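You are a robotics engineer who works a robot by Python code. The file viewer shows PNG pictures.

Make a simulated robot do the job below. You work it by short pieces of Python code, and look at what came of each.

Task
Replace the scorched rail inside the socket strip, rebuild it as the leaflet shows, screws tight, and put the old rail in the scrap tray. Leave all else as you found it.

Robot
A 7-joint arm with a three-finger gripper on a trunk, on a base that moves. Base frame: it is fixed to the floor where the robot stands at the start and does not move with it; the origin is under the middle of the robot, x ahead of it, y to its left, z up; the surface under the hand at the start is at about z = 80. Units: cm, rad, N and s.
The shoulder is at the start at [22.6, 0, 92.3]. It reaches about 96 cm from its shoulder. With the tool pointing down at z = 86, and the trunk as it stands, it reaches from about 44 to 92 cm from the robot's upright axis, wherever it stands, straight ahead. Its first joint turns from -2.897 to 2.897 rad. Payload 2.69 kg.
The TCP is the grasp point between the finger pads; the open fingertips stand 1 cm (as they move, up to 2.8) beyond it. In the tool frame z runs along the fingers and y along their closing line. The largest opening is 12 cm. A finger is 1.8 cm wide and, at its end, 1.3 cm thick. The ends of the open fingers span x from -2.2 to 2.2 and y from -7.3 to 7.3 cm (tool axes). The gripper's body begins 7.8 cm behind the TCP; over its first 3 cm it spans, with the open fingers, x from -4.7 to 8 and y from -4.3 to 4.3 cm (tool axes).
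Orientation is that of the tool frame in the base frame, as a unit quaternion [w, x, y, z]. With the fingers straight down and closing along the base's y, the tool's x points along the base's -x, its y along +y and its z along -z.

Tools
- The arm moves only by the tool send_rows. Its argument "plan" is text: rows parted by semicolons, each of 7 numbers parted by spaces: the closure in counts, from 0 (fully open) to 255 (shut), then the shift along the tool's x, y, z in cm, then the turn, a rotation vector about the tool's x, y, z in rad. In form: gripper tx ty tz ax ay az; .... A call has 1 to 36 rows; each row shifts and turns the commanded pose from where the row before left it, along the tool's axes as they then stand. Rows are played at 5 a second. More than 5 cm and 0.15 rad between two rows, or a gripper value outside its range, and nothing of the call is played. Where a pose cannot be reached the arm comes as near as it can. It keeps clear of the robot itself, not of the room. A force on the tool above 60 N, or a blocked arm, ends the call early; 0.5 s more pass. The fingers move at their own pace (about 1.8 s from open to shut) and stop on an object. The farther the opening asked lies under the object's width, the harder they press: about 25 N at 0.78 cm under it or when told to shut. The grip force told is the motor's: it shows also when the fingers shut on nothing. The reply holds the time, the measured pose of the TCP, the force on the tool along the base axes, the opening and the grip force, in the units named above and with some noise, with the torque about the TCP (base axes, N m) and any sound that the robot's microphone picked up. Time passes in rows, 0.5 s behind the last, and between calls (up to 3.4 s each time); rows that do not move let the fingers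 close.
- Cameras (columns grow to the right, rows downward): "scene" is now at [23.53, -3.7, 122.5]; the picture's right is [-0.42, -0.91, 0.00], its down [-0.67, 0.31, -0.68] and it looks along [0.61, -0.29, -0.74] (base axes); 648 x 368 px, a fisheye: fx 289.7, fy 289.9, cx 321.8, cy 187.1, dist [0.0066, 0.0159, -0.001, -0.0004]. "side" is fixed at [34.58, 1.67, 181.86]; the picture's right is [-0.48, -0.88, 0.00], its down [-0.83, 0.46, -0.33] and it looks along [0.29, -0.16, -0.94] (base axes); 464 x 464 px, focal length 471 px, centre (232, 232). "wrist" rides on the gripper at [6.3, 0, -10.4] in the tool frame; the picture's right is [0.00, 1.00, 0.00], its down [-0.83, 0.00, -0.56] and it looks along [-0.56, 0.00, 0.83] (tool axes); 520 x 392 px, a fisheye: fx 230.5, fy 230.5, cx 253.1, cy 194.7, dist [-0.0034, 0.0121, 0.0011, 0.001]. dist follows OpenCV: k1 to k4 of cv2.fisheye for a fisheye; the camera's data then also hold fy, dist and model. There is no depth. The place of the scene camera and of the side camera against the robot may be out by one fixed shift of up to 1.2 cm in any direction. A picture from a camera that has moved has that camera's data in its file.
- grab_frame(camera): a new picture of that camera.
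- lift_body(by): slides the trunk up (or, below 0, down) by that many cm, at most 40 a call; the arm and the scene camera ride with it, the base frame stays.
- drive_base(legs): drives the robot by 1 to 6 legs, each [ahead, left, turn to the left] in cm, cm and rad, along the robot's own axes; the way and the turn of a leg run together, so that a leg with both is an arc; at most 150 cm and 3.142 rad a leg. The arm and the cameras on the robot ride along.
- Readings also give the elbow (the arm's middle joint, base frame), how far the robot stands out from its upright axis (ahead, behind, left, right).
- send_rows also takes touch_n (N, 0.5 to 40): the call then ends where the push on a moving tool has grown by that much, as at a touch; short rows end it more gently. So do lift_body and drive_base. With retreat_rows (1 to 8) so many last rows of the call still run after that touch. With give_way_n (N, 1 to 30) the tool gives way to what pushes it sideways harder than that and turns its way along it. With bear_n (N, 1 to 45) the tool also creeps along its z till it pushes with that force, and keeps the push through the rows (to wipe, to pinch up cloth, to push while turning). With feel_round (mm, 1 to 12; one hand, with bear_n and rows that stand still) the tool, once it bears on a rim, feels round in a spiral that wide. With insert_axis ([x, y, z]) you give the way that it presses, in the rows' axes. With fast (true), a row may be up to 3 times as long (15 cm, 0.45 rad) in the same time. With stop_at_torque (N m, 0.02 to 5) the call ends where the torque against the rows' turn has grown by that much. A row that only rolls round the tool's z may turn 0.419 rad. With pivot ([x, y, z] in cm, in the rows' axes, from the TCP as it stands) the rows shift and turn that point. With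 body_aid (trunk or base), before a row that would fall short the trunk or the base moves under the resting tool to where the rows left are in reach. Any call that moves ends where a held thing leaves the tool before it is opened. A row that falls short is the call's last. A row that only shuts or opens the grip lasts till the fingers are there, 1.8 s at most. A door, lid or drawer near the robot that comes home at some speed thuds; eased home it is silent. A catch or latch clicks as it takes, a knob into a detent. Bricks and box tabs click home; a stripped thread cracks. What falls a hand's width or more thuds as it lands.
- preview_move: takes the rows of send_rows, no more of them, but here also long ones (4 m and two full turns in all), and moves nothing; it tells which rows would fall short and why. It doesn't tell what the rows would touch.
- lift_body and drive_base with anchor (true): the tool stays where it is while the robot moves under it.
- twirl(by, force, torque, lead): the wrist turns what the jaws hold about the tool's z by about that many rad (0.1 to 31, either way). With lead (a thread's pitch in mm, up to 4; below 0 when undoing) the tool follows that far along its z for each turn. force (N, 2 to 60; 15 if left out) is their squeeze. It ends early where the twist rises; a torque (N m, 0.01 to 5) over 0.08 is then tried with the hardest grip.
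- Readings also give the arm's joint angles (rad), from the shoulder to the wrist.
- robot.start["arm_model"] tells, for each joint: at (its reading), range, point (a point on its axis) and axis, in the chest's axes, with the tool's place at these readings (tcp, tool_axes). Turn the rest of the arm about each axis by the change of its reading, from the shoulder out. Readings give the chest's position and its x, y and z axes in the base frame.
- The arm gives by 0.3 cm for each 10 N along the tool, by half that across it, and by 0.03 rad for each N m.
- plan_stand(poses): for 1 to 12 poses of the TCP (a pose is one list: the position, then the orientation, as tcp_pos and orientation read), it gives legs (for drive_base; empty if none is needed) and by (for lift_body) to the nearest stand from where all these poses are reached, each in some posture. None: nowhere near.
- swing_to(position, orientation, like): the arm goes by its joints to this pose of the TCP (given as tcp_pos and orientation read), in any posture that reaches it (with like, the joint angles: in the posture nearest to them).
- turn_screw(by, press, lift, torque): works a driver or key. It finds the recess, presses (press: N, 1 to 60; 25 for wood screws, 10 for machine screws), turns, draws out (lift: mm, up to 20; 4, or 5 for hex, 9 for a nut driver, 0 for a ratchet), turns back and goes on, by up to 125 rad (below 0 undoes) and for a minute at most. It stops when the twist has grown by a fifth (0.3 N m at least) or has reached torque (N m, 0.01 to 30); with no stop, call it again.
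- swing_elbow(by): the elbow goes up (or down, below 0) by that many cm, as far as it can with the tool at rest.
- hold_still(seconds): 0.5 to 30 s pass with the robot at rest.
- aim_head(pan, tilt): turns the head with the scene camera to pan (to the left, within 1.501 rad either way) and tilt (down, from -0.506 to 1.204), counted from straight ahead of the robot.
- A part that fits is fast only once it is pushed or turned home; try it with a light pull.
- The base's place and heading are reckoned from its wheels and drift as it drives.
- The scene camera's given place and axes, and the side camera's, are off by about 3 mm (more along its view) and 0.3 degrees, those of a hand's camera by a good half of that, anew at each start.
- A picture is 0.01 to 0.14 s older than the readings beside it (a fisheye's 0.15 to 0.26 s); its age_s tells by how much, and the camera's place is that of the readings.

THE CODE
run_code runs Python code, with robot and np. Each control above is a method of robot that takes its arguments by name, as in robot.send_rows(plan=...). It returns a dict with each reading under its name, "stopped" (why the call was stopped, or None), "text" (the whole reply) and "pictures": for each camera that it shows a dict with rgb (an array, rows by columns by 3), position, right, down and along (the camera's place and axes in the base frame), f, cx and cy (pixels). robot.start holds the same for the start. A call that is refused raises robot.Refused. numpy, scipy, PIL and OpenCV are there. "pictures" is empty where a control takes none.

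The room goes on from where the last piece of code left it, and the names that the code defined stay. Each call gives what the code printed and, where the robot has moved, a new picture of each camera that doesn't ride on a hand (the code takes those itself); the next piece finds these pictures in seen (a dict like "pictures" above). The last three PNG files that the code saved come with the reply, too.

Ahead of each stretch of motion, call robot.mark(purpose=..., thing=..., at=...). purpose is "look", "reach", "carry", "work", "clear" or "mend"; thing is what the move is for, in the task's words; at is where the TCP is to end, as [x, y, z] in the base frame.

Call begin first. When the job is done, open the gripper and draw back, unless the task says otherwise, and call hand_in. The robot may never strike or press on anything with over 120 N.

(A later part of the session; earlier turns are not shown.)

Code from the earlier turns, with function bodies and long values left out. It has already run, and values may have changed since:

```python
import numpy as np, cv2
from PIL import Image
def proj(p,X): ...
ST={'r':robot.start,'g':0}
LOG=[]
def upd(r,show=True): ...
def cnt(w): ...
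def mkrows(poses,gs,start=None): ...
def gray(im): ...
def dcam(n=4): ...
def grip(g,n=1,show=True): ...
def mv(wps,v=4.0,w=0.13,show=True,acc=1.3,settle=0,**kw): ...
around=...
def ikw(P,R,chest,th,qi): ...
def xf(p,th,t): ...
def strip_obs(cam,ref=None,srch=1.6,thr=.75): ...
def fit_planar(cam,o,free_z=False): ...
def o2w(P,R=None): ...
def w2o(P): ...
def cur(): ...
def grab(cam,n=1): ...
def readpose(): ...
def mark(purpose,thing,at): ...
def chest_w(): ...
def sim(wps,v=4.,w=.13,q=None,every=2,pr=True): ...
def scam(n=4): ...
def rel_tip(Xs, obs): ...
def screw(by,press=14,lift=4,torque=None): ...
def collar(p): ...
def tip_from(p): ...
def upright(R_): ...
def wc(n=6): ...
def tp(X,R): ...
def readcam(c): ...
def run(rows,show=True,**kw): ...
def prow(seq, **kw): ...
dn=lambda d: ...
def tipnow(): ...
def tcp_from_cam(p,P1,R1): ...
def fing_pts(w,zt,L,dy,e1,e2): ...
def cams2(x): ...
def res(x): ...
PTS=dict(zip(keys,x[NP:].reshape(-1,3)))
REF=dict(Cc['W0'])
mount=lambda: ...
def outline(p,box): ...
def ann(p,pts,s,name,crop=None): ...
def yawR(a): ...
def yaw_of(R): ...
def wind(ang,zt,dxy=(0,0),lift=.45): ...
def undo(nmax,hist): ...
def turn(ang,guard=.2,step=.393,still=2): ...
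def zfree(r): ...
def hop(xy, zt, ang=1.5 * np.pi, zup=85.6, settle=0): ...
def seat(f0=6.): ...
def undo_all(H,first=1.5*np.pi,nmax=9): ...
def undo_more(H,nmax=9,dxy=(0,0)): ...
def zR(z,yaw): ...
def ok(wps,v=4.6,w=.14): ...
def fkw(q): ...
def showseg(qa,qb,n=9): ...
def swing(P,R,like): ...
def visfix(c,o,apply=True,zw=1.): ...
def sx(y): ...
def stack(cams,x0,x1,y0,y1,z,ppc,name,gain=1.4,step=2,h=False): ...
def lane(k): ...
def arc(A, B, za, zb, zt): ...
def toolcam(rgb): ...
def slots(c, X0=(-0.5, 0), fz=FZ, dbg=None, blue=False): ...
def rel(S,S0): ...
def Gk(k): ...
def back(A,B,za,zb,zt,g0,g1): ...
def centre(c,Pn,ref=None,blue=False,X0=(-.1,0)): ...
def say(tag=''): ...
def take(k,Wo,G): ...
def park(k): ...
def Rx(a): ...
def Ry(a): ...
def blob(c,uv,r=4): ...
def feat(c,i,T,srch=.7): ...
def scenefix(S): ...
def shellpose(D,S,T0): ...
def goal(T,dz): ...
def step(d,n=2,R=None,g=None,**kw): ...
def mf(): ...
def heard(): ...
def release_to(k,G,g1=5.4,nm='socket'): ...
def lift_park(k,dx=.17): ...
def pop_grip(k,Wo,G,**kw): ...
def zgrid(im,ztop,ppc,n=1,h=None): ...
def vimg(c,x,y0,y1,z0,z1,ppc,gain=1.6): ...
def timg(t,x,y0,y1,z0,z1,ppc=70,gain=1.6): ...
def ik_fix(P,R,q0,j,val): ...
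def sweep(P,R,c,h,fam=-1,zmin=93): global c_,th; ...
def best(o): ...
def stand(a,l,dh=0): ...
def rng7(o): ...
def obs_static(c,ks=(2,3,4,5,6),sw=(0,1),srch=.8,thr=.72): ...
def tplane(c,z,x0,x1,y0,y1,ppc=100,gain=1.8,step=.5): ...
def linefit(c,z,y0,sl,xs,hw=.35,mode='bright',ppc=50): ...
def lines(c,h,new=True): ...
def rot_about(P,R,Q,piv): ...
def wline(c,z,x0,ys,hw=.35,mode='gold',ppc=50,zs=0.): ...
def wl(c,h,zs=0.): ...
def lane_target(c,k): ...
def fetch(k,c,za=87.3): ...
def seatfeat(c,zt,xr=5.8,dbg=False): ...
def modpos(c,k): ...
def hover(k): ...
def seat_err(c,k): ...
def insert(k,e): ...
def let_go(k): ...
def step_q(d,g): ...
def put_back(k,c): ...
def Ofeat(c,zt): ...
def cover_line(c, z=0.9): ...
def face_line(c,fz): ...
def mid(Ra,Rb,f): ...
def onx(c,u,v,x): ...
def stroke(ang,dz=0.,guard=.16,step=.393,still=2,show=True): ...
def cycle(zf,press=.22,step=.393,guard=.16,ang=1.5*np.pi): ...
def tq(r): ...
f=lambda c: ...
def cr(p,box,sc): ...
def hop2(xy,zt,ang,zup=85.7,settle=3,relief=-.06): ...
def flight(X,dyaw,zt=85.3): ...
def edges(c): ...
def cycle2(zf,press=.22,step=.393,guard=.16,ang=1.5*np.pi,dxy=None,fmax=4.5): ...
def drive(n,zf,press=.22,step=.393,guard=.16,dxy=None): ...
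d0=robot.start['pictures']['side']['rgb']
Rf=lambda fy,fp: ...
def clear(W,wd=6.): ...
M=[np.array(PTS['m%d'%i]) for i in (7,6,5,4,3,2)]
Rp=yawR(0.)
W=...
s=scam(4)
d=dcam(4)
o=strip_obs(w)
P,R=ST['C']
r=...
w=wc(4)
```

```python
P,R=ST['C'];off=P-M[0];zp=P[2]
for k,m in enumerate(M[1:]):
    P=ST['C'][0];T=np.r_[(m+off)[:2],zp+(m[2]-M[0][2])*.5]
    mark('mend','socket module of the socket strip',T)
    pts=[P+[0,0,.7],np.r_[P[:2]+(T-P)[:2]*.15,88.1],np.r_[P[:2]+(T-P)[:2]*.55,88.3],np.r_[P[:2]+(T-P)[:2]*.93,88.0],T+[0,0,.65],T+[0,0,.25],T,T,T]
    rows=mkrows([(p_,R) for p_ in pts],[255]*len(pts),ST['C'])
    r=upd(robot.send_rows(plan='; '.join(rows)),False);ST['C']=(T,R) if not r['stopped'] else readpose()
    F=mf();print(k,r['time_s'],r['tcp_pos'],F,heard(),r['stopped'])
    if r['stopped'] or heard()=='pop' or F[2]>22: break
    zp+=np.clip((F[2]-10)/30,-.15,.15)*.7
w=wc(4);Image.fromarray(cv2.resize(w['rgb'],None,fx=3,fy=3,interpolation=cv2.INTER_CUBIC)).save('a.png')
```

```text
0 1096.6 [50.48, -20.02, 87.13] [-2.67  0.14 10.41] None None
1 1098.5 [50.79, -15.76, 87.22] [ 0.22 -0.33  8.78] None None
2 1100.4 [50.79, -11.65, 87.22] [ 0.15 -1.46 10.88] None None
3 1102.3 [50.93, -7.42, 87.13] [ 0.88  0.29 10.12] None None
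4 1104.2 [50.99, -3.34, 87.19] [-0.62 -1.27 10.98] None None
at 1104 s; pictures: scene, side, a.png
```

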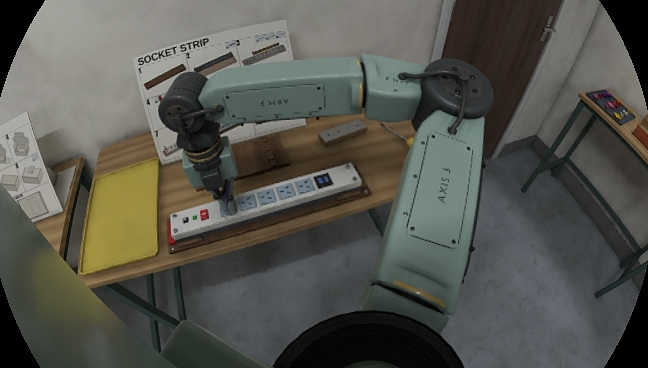

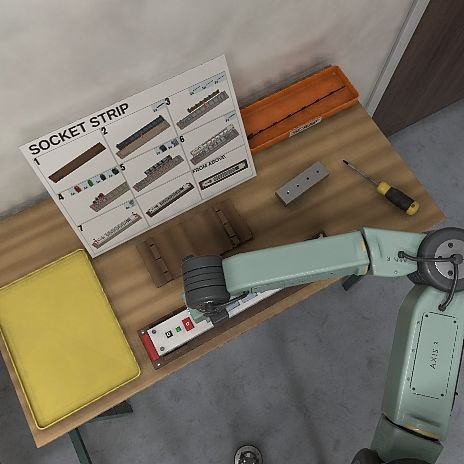

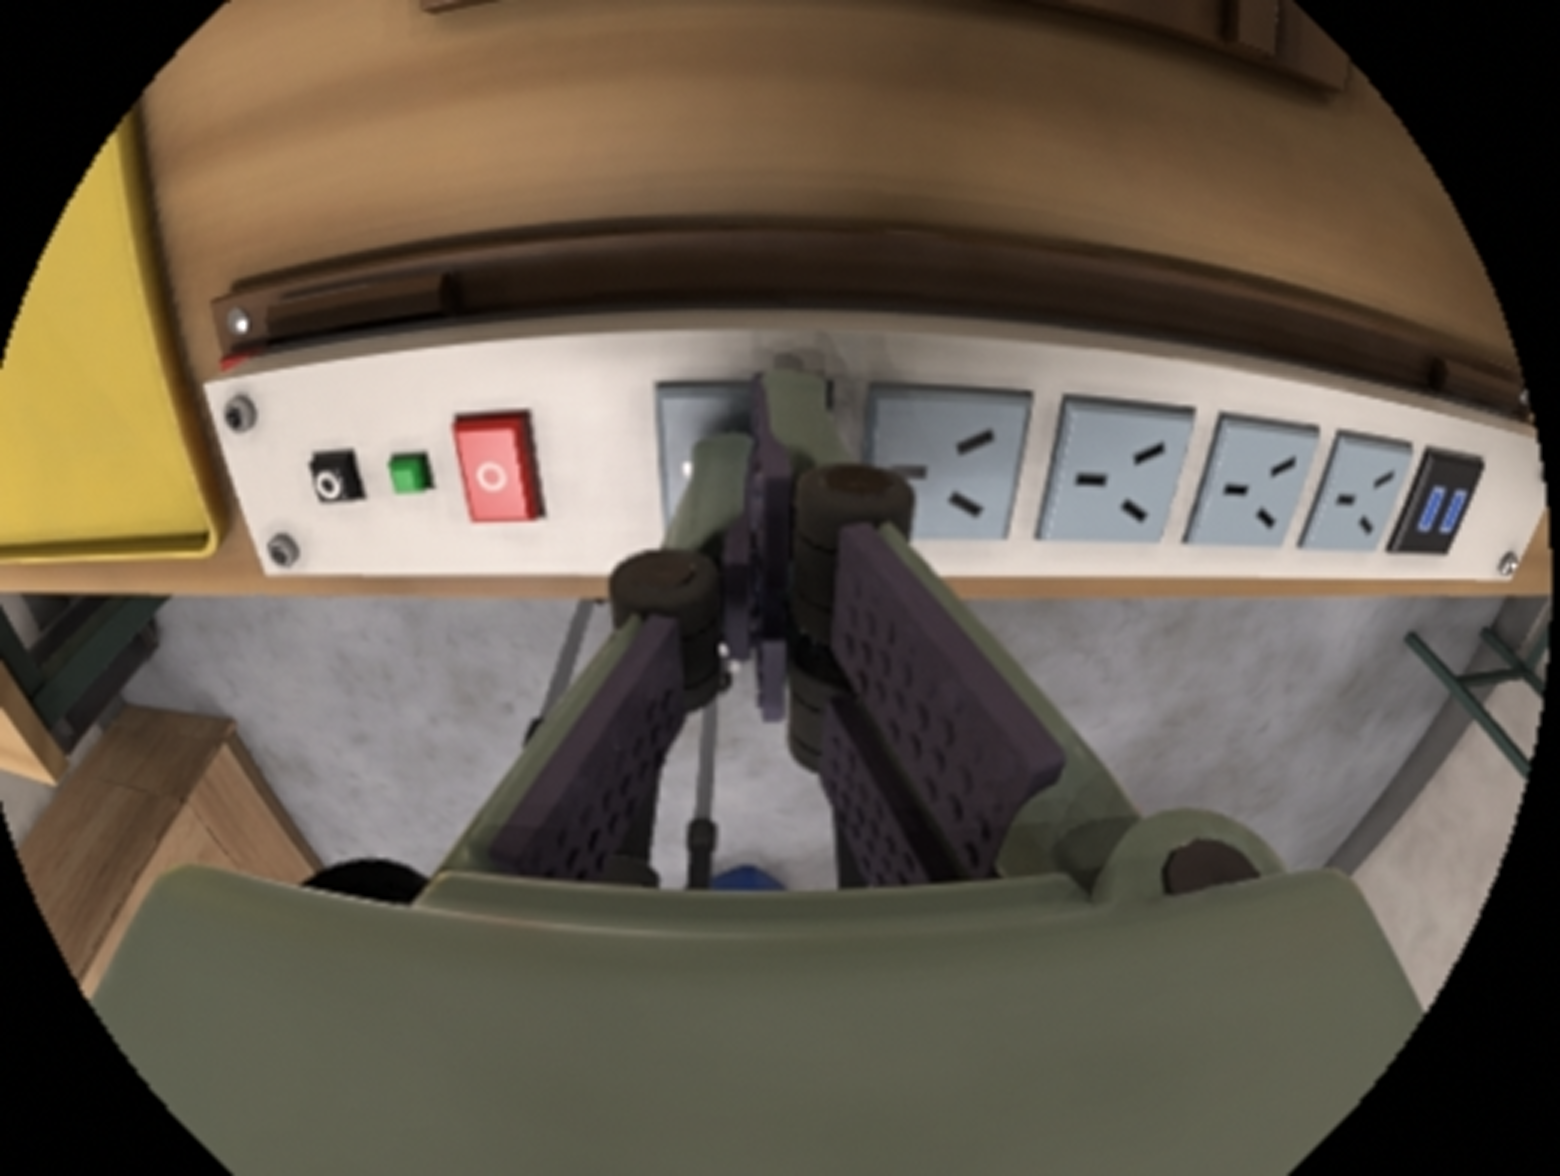

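```python
P,R=ST['C'];E=np.array([42.,-9,106.])
W=[(P+[0,0,2.5],R,255),(P+[-2.5,-2,10],R,140),(E,R,0)]
print(ok(W));mark('clear','socket strip',E)
r=mv(W,v=3,w=.12,settle=4);print(heard())
w=wc(8);s=scam(8);d=dcam(8)
Image.fromarray(cv2.resize(w['rgb'],None,fx=3,fy=3,interpolation=cv2.INTER_CUBIC)).save('a.png')
Image.fromarray(np.hstack([cv2.resize(x,None,fx=2,fy=2,interpolation=cv2.INTER_CUBIC) for x in (d0,d['rgb'])])).save('b.png')
Image.fromarray(cv2.resize(s['rgb'][10:290,70:480],None,fx=4,fy=4,interpolation=cv2.INTER_CUBIC)).save('c.png')
```

```text
True
t 1107.3 tcp [42.13, -9.77, 105.94] q [0.001, 1.0, -0.012, 0.0] F [-0.6, 1.2, -0.1] T [-0.01, 0.02, 0.0] w 11.93 gf 0.1 stop: None
    mean force: [-0.03, -0.02, 0.08]
    joint angles: [0.353, 1.96, -0.958, 2.129, -0.899, 1.826, 1.19]
    joints allow a turn about the tool's z of: [1.92, -4.189]
    stops so far: 1, the hardest at 64 N
    resid [-0.06  0.09 -0.04] [-2.5  1.3 -0.9]
None
at 1107 s; pictures: scene, side, a.png, b.png, c.png
```

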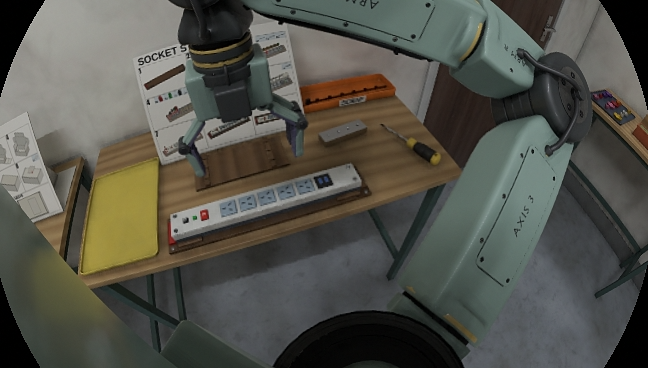

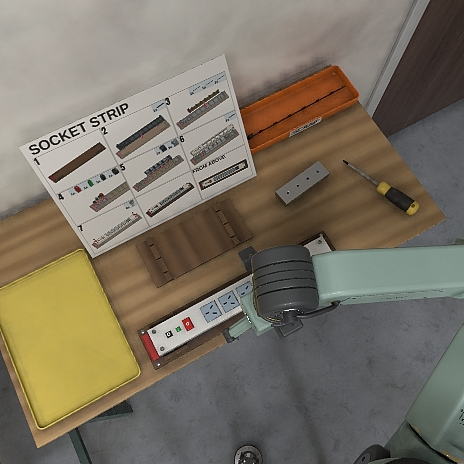

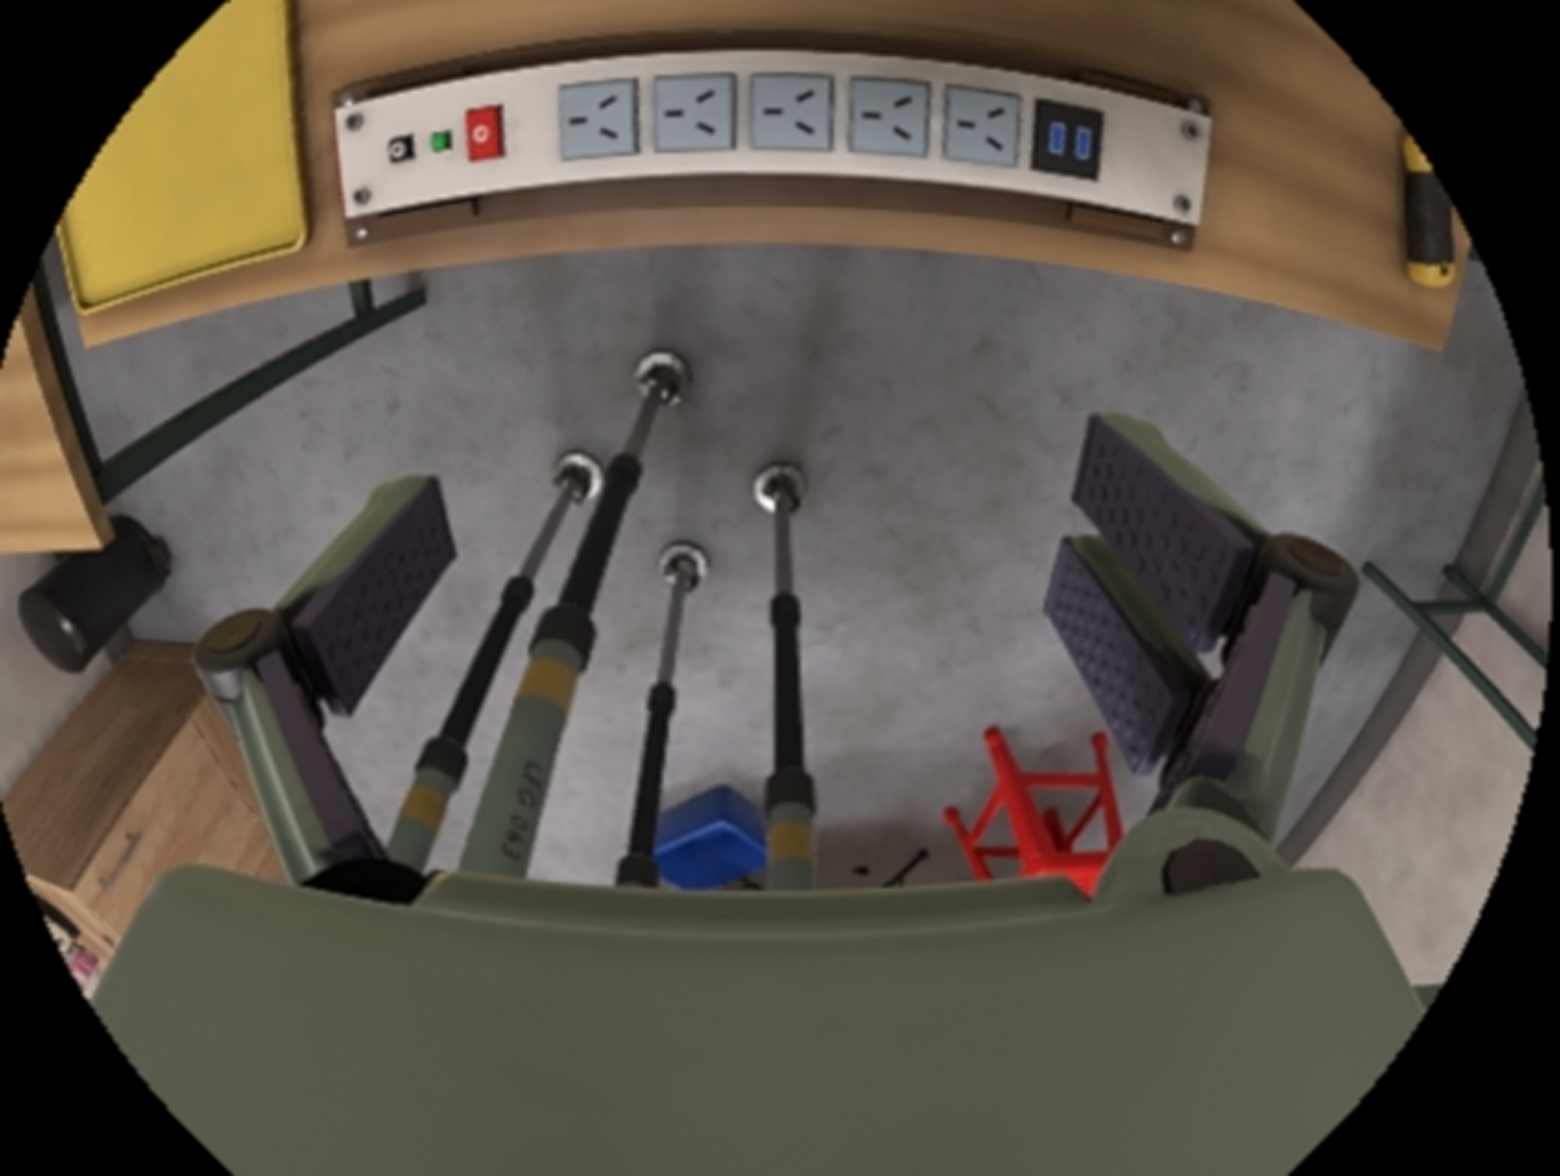

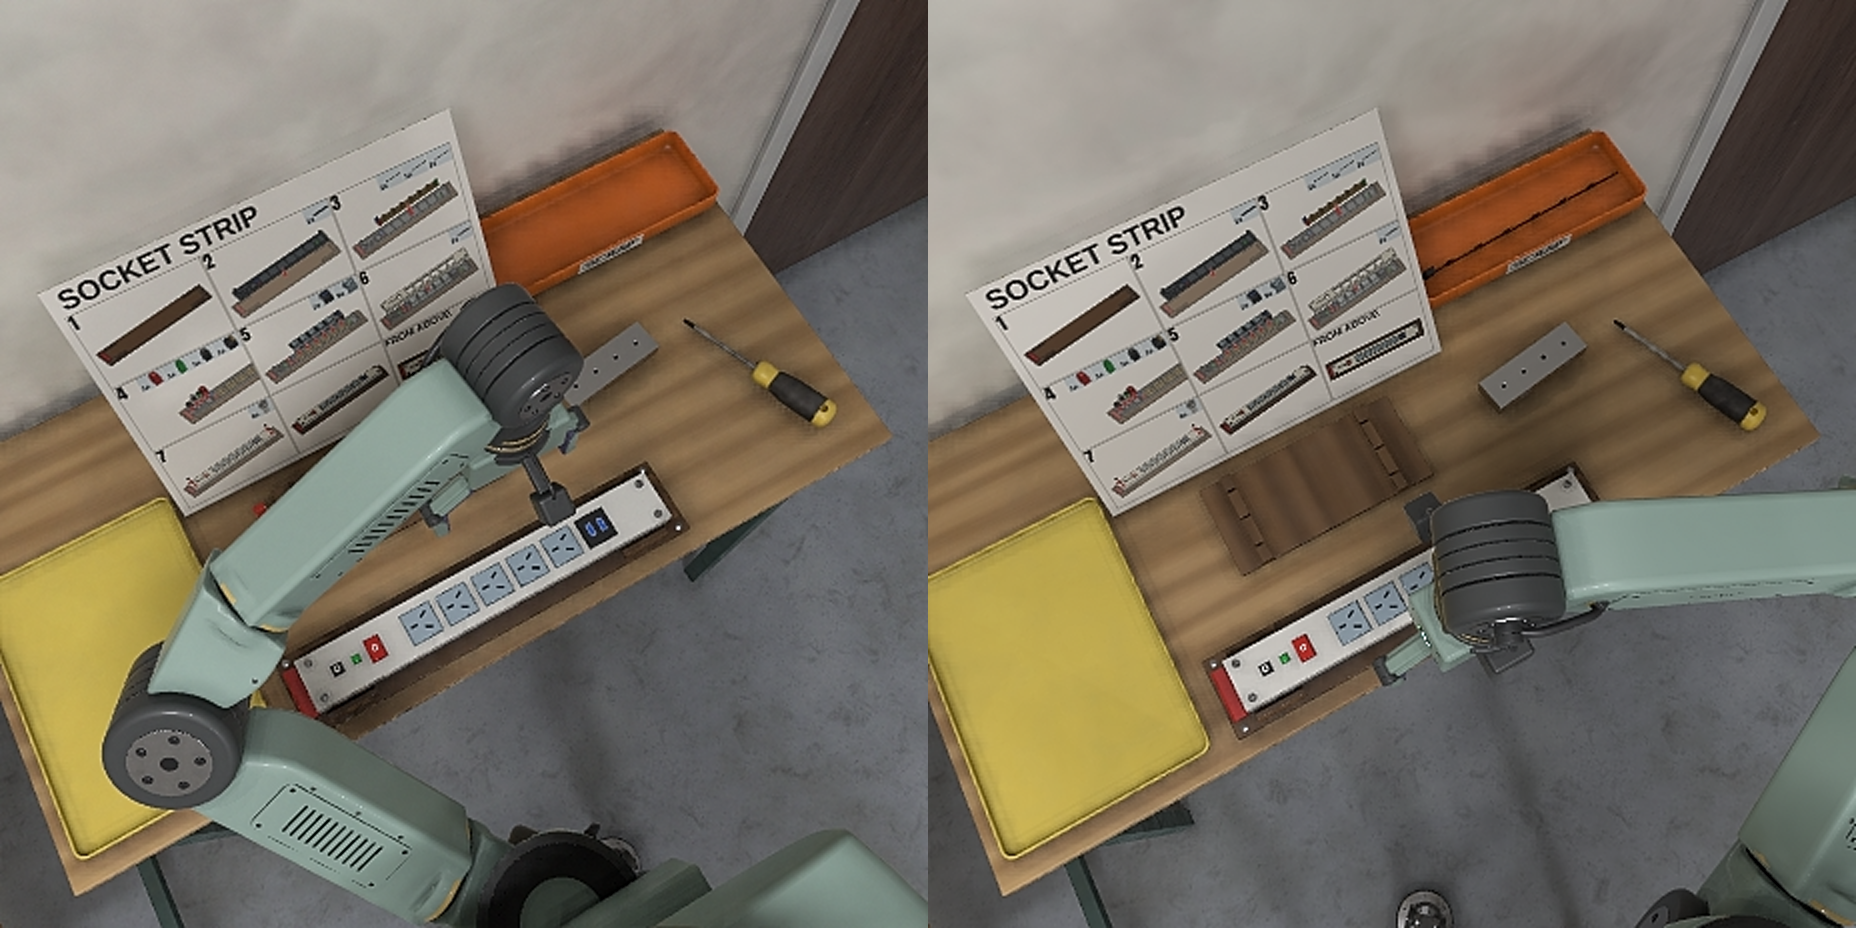

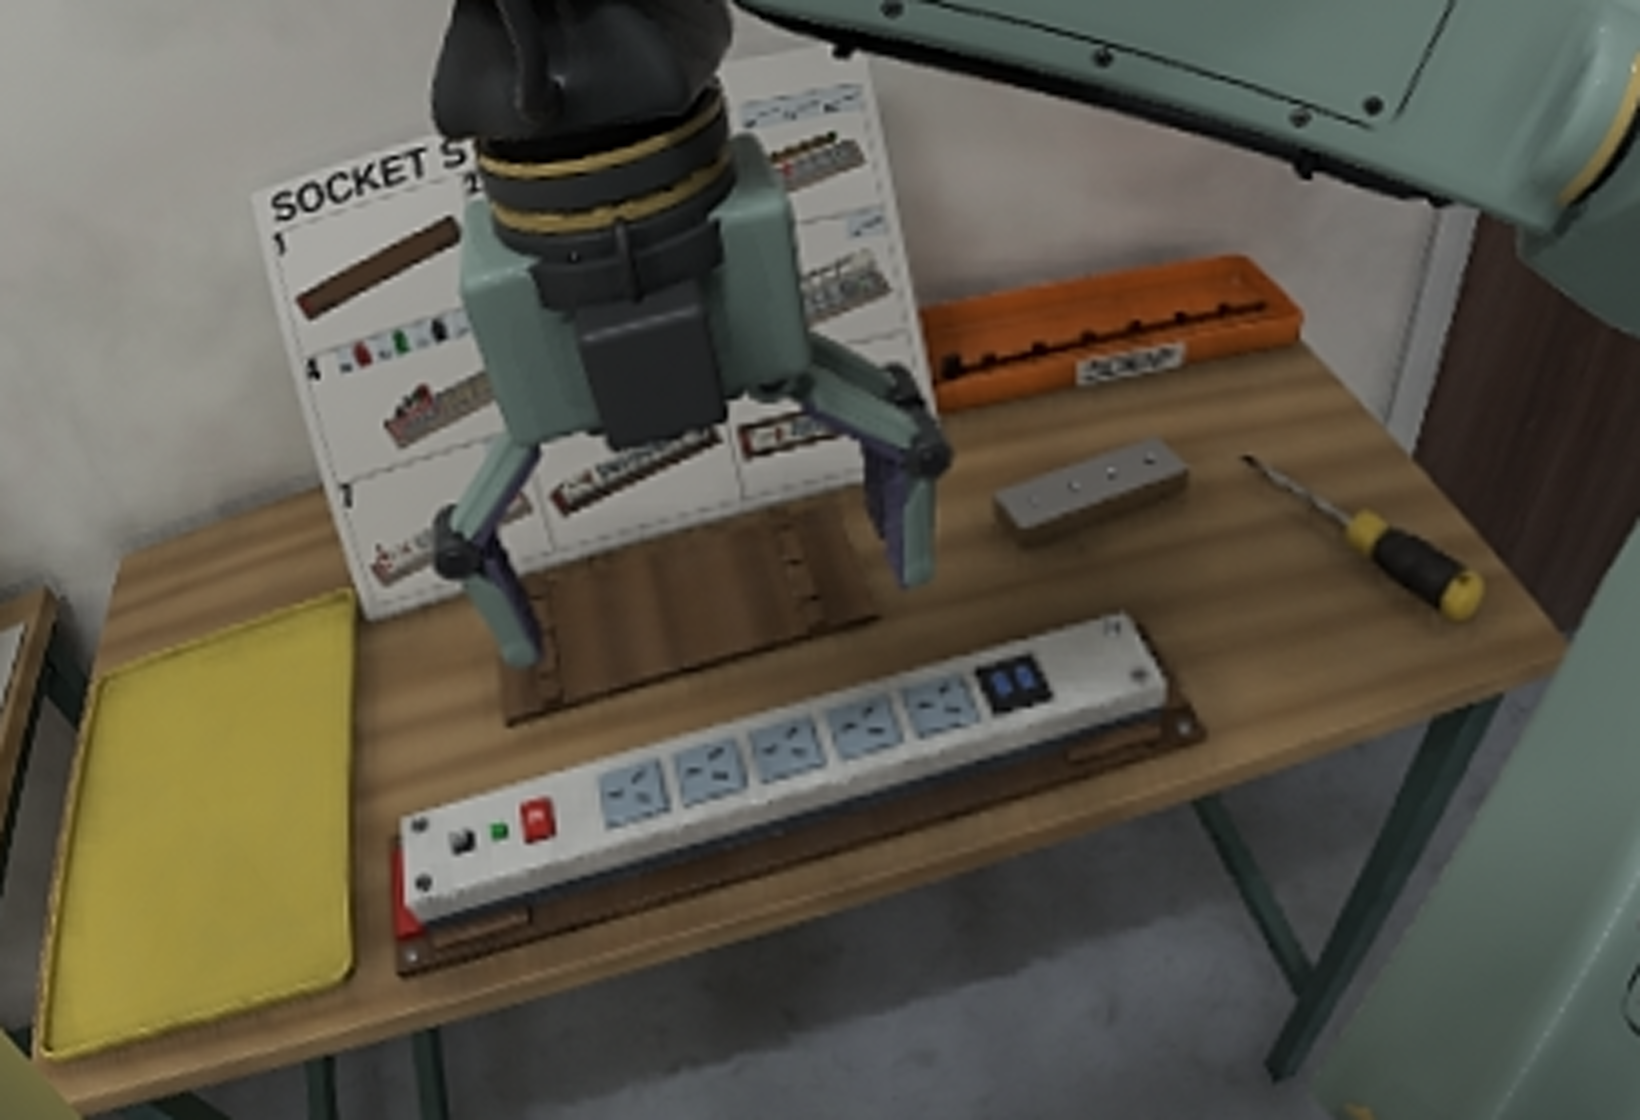

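```python
def top(c,z=84.4,sc=36):
    ys=np.arange(13,-33,-1/sc);xs=np.arange(55,46.3,-1/sc)
    G=np.stack(np.broadcast_arrays(xs[:,None],ys[None,:],z),-1)
    Gs=G[::12,::12];uv=np.array([proj(c,X) for X in Gs.reshape(-1,3)]).reshape(Gs.shape[0],Gs.shape[1],2).astype(np.float32)
    gy,gx=np.meshgrid(np.arange(G.shape[0])/12,np.arange(G.shape[1])/12,indexing='ij')
    from scipy.ndimage import map_coordinates as mc
    u=mc(uv[...,0],[gy,gx],order=1,mode='nearest');v=mc(uv[...,1],[gy,gx],order=1,mode='nearest')
    return cv2.remap(c['rgb'],u.astype(np.float32),v.astype(np.float32),cv2.INTER_CUBIC)
Image.fromarray(np.vstack([top(REF),top(w)])).save('a.png')
print([(l['time_s'],l['heard']) for l in LOG[300:] if l.get('heard')], ST['r']['gripper_width'])
```

```text
[(894.3, 'pop'), (1093.9, 'snap')] 11.93
at 1107 s; pictures: a.png
```

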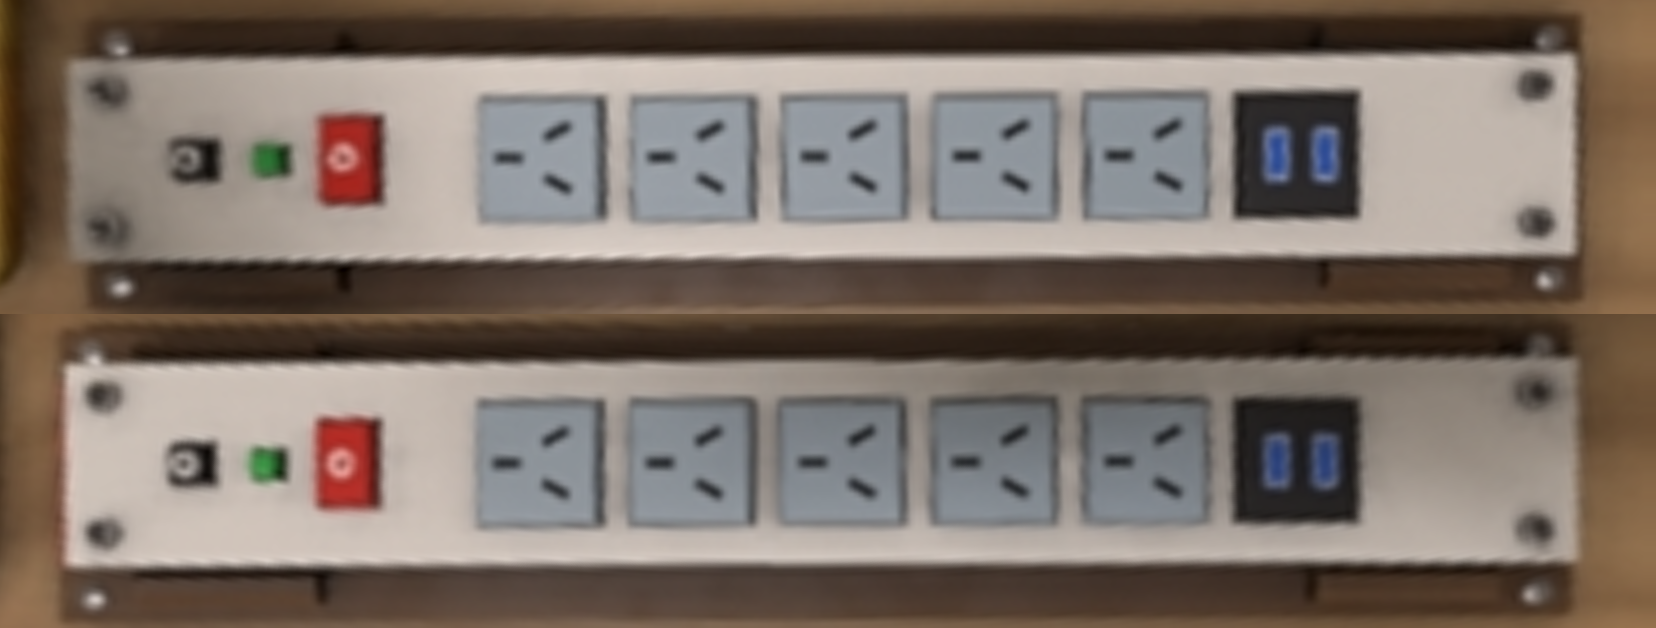

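Request:
hand_in()

```text
Handed in.
```

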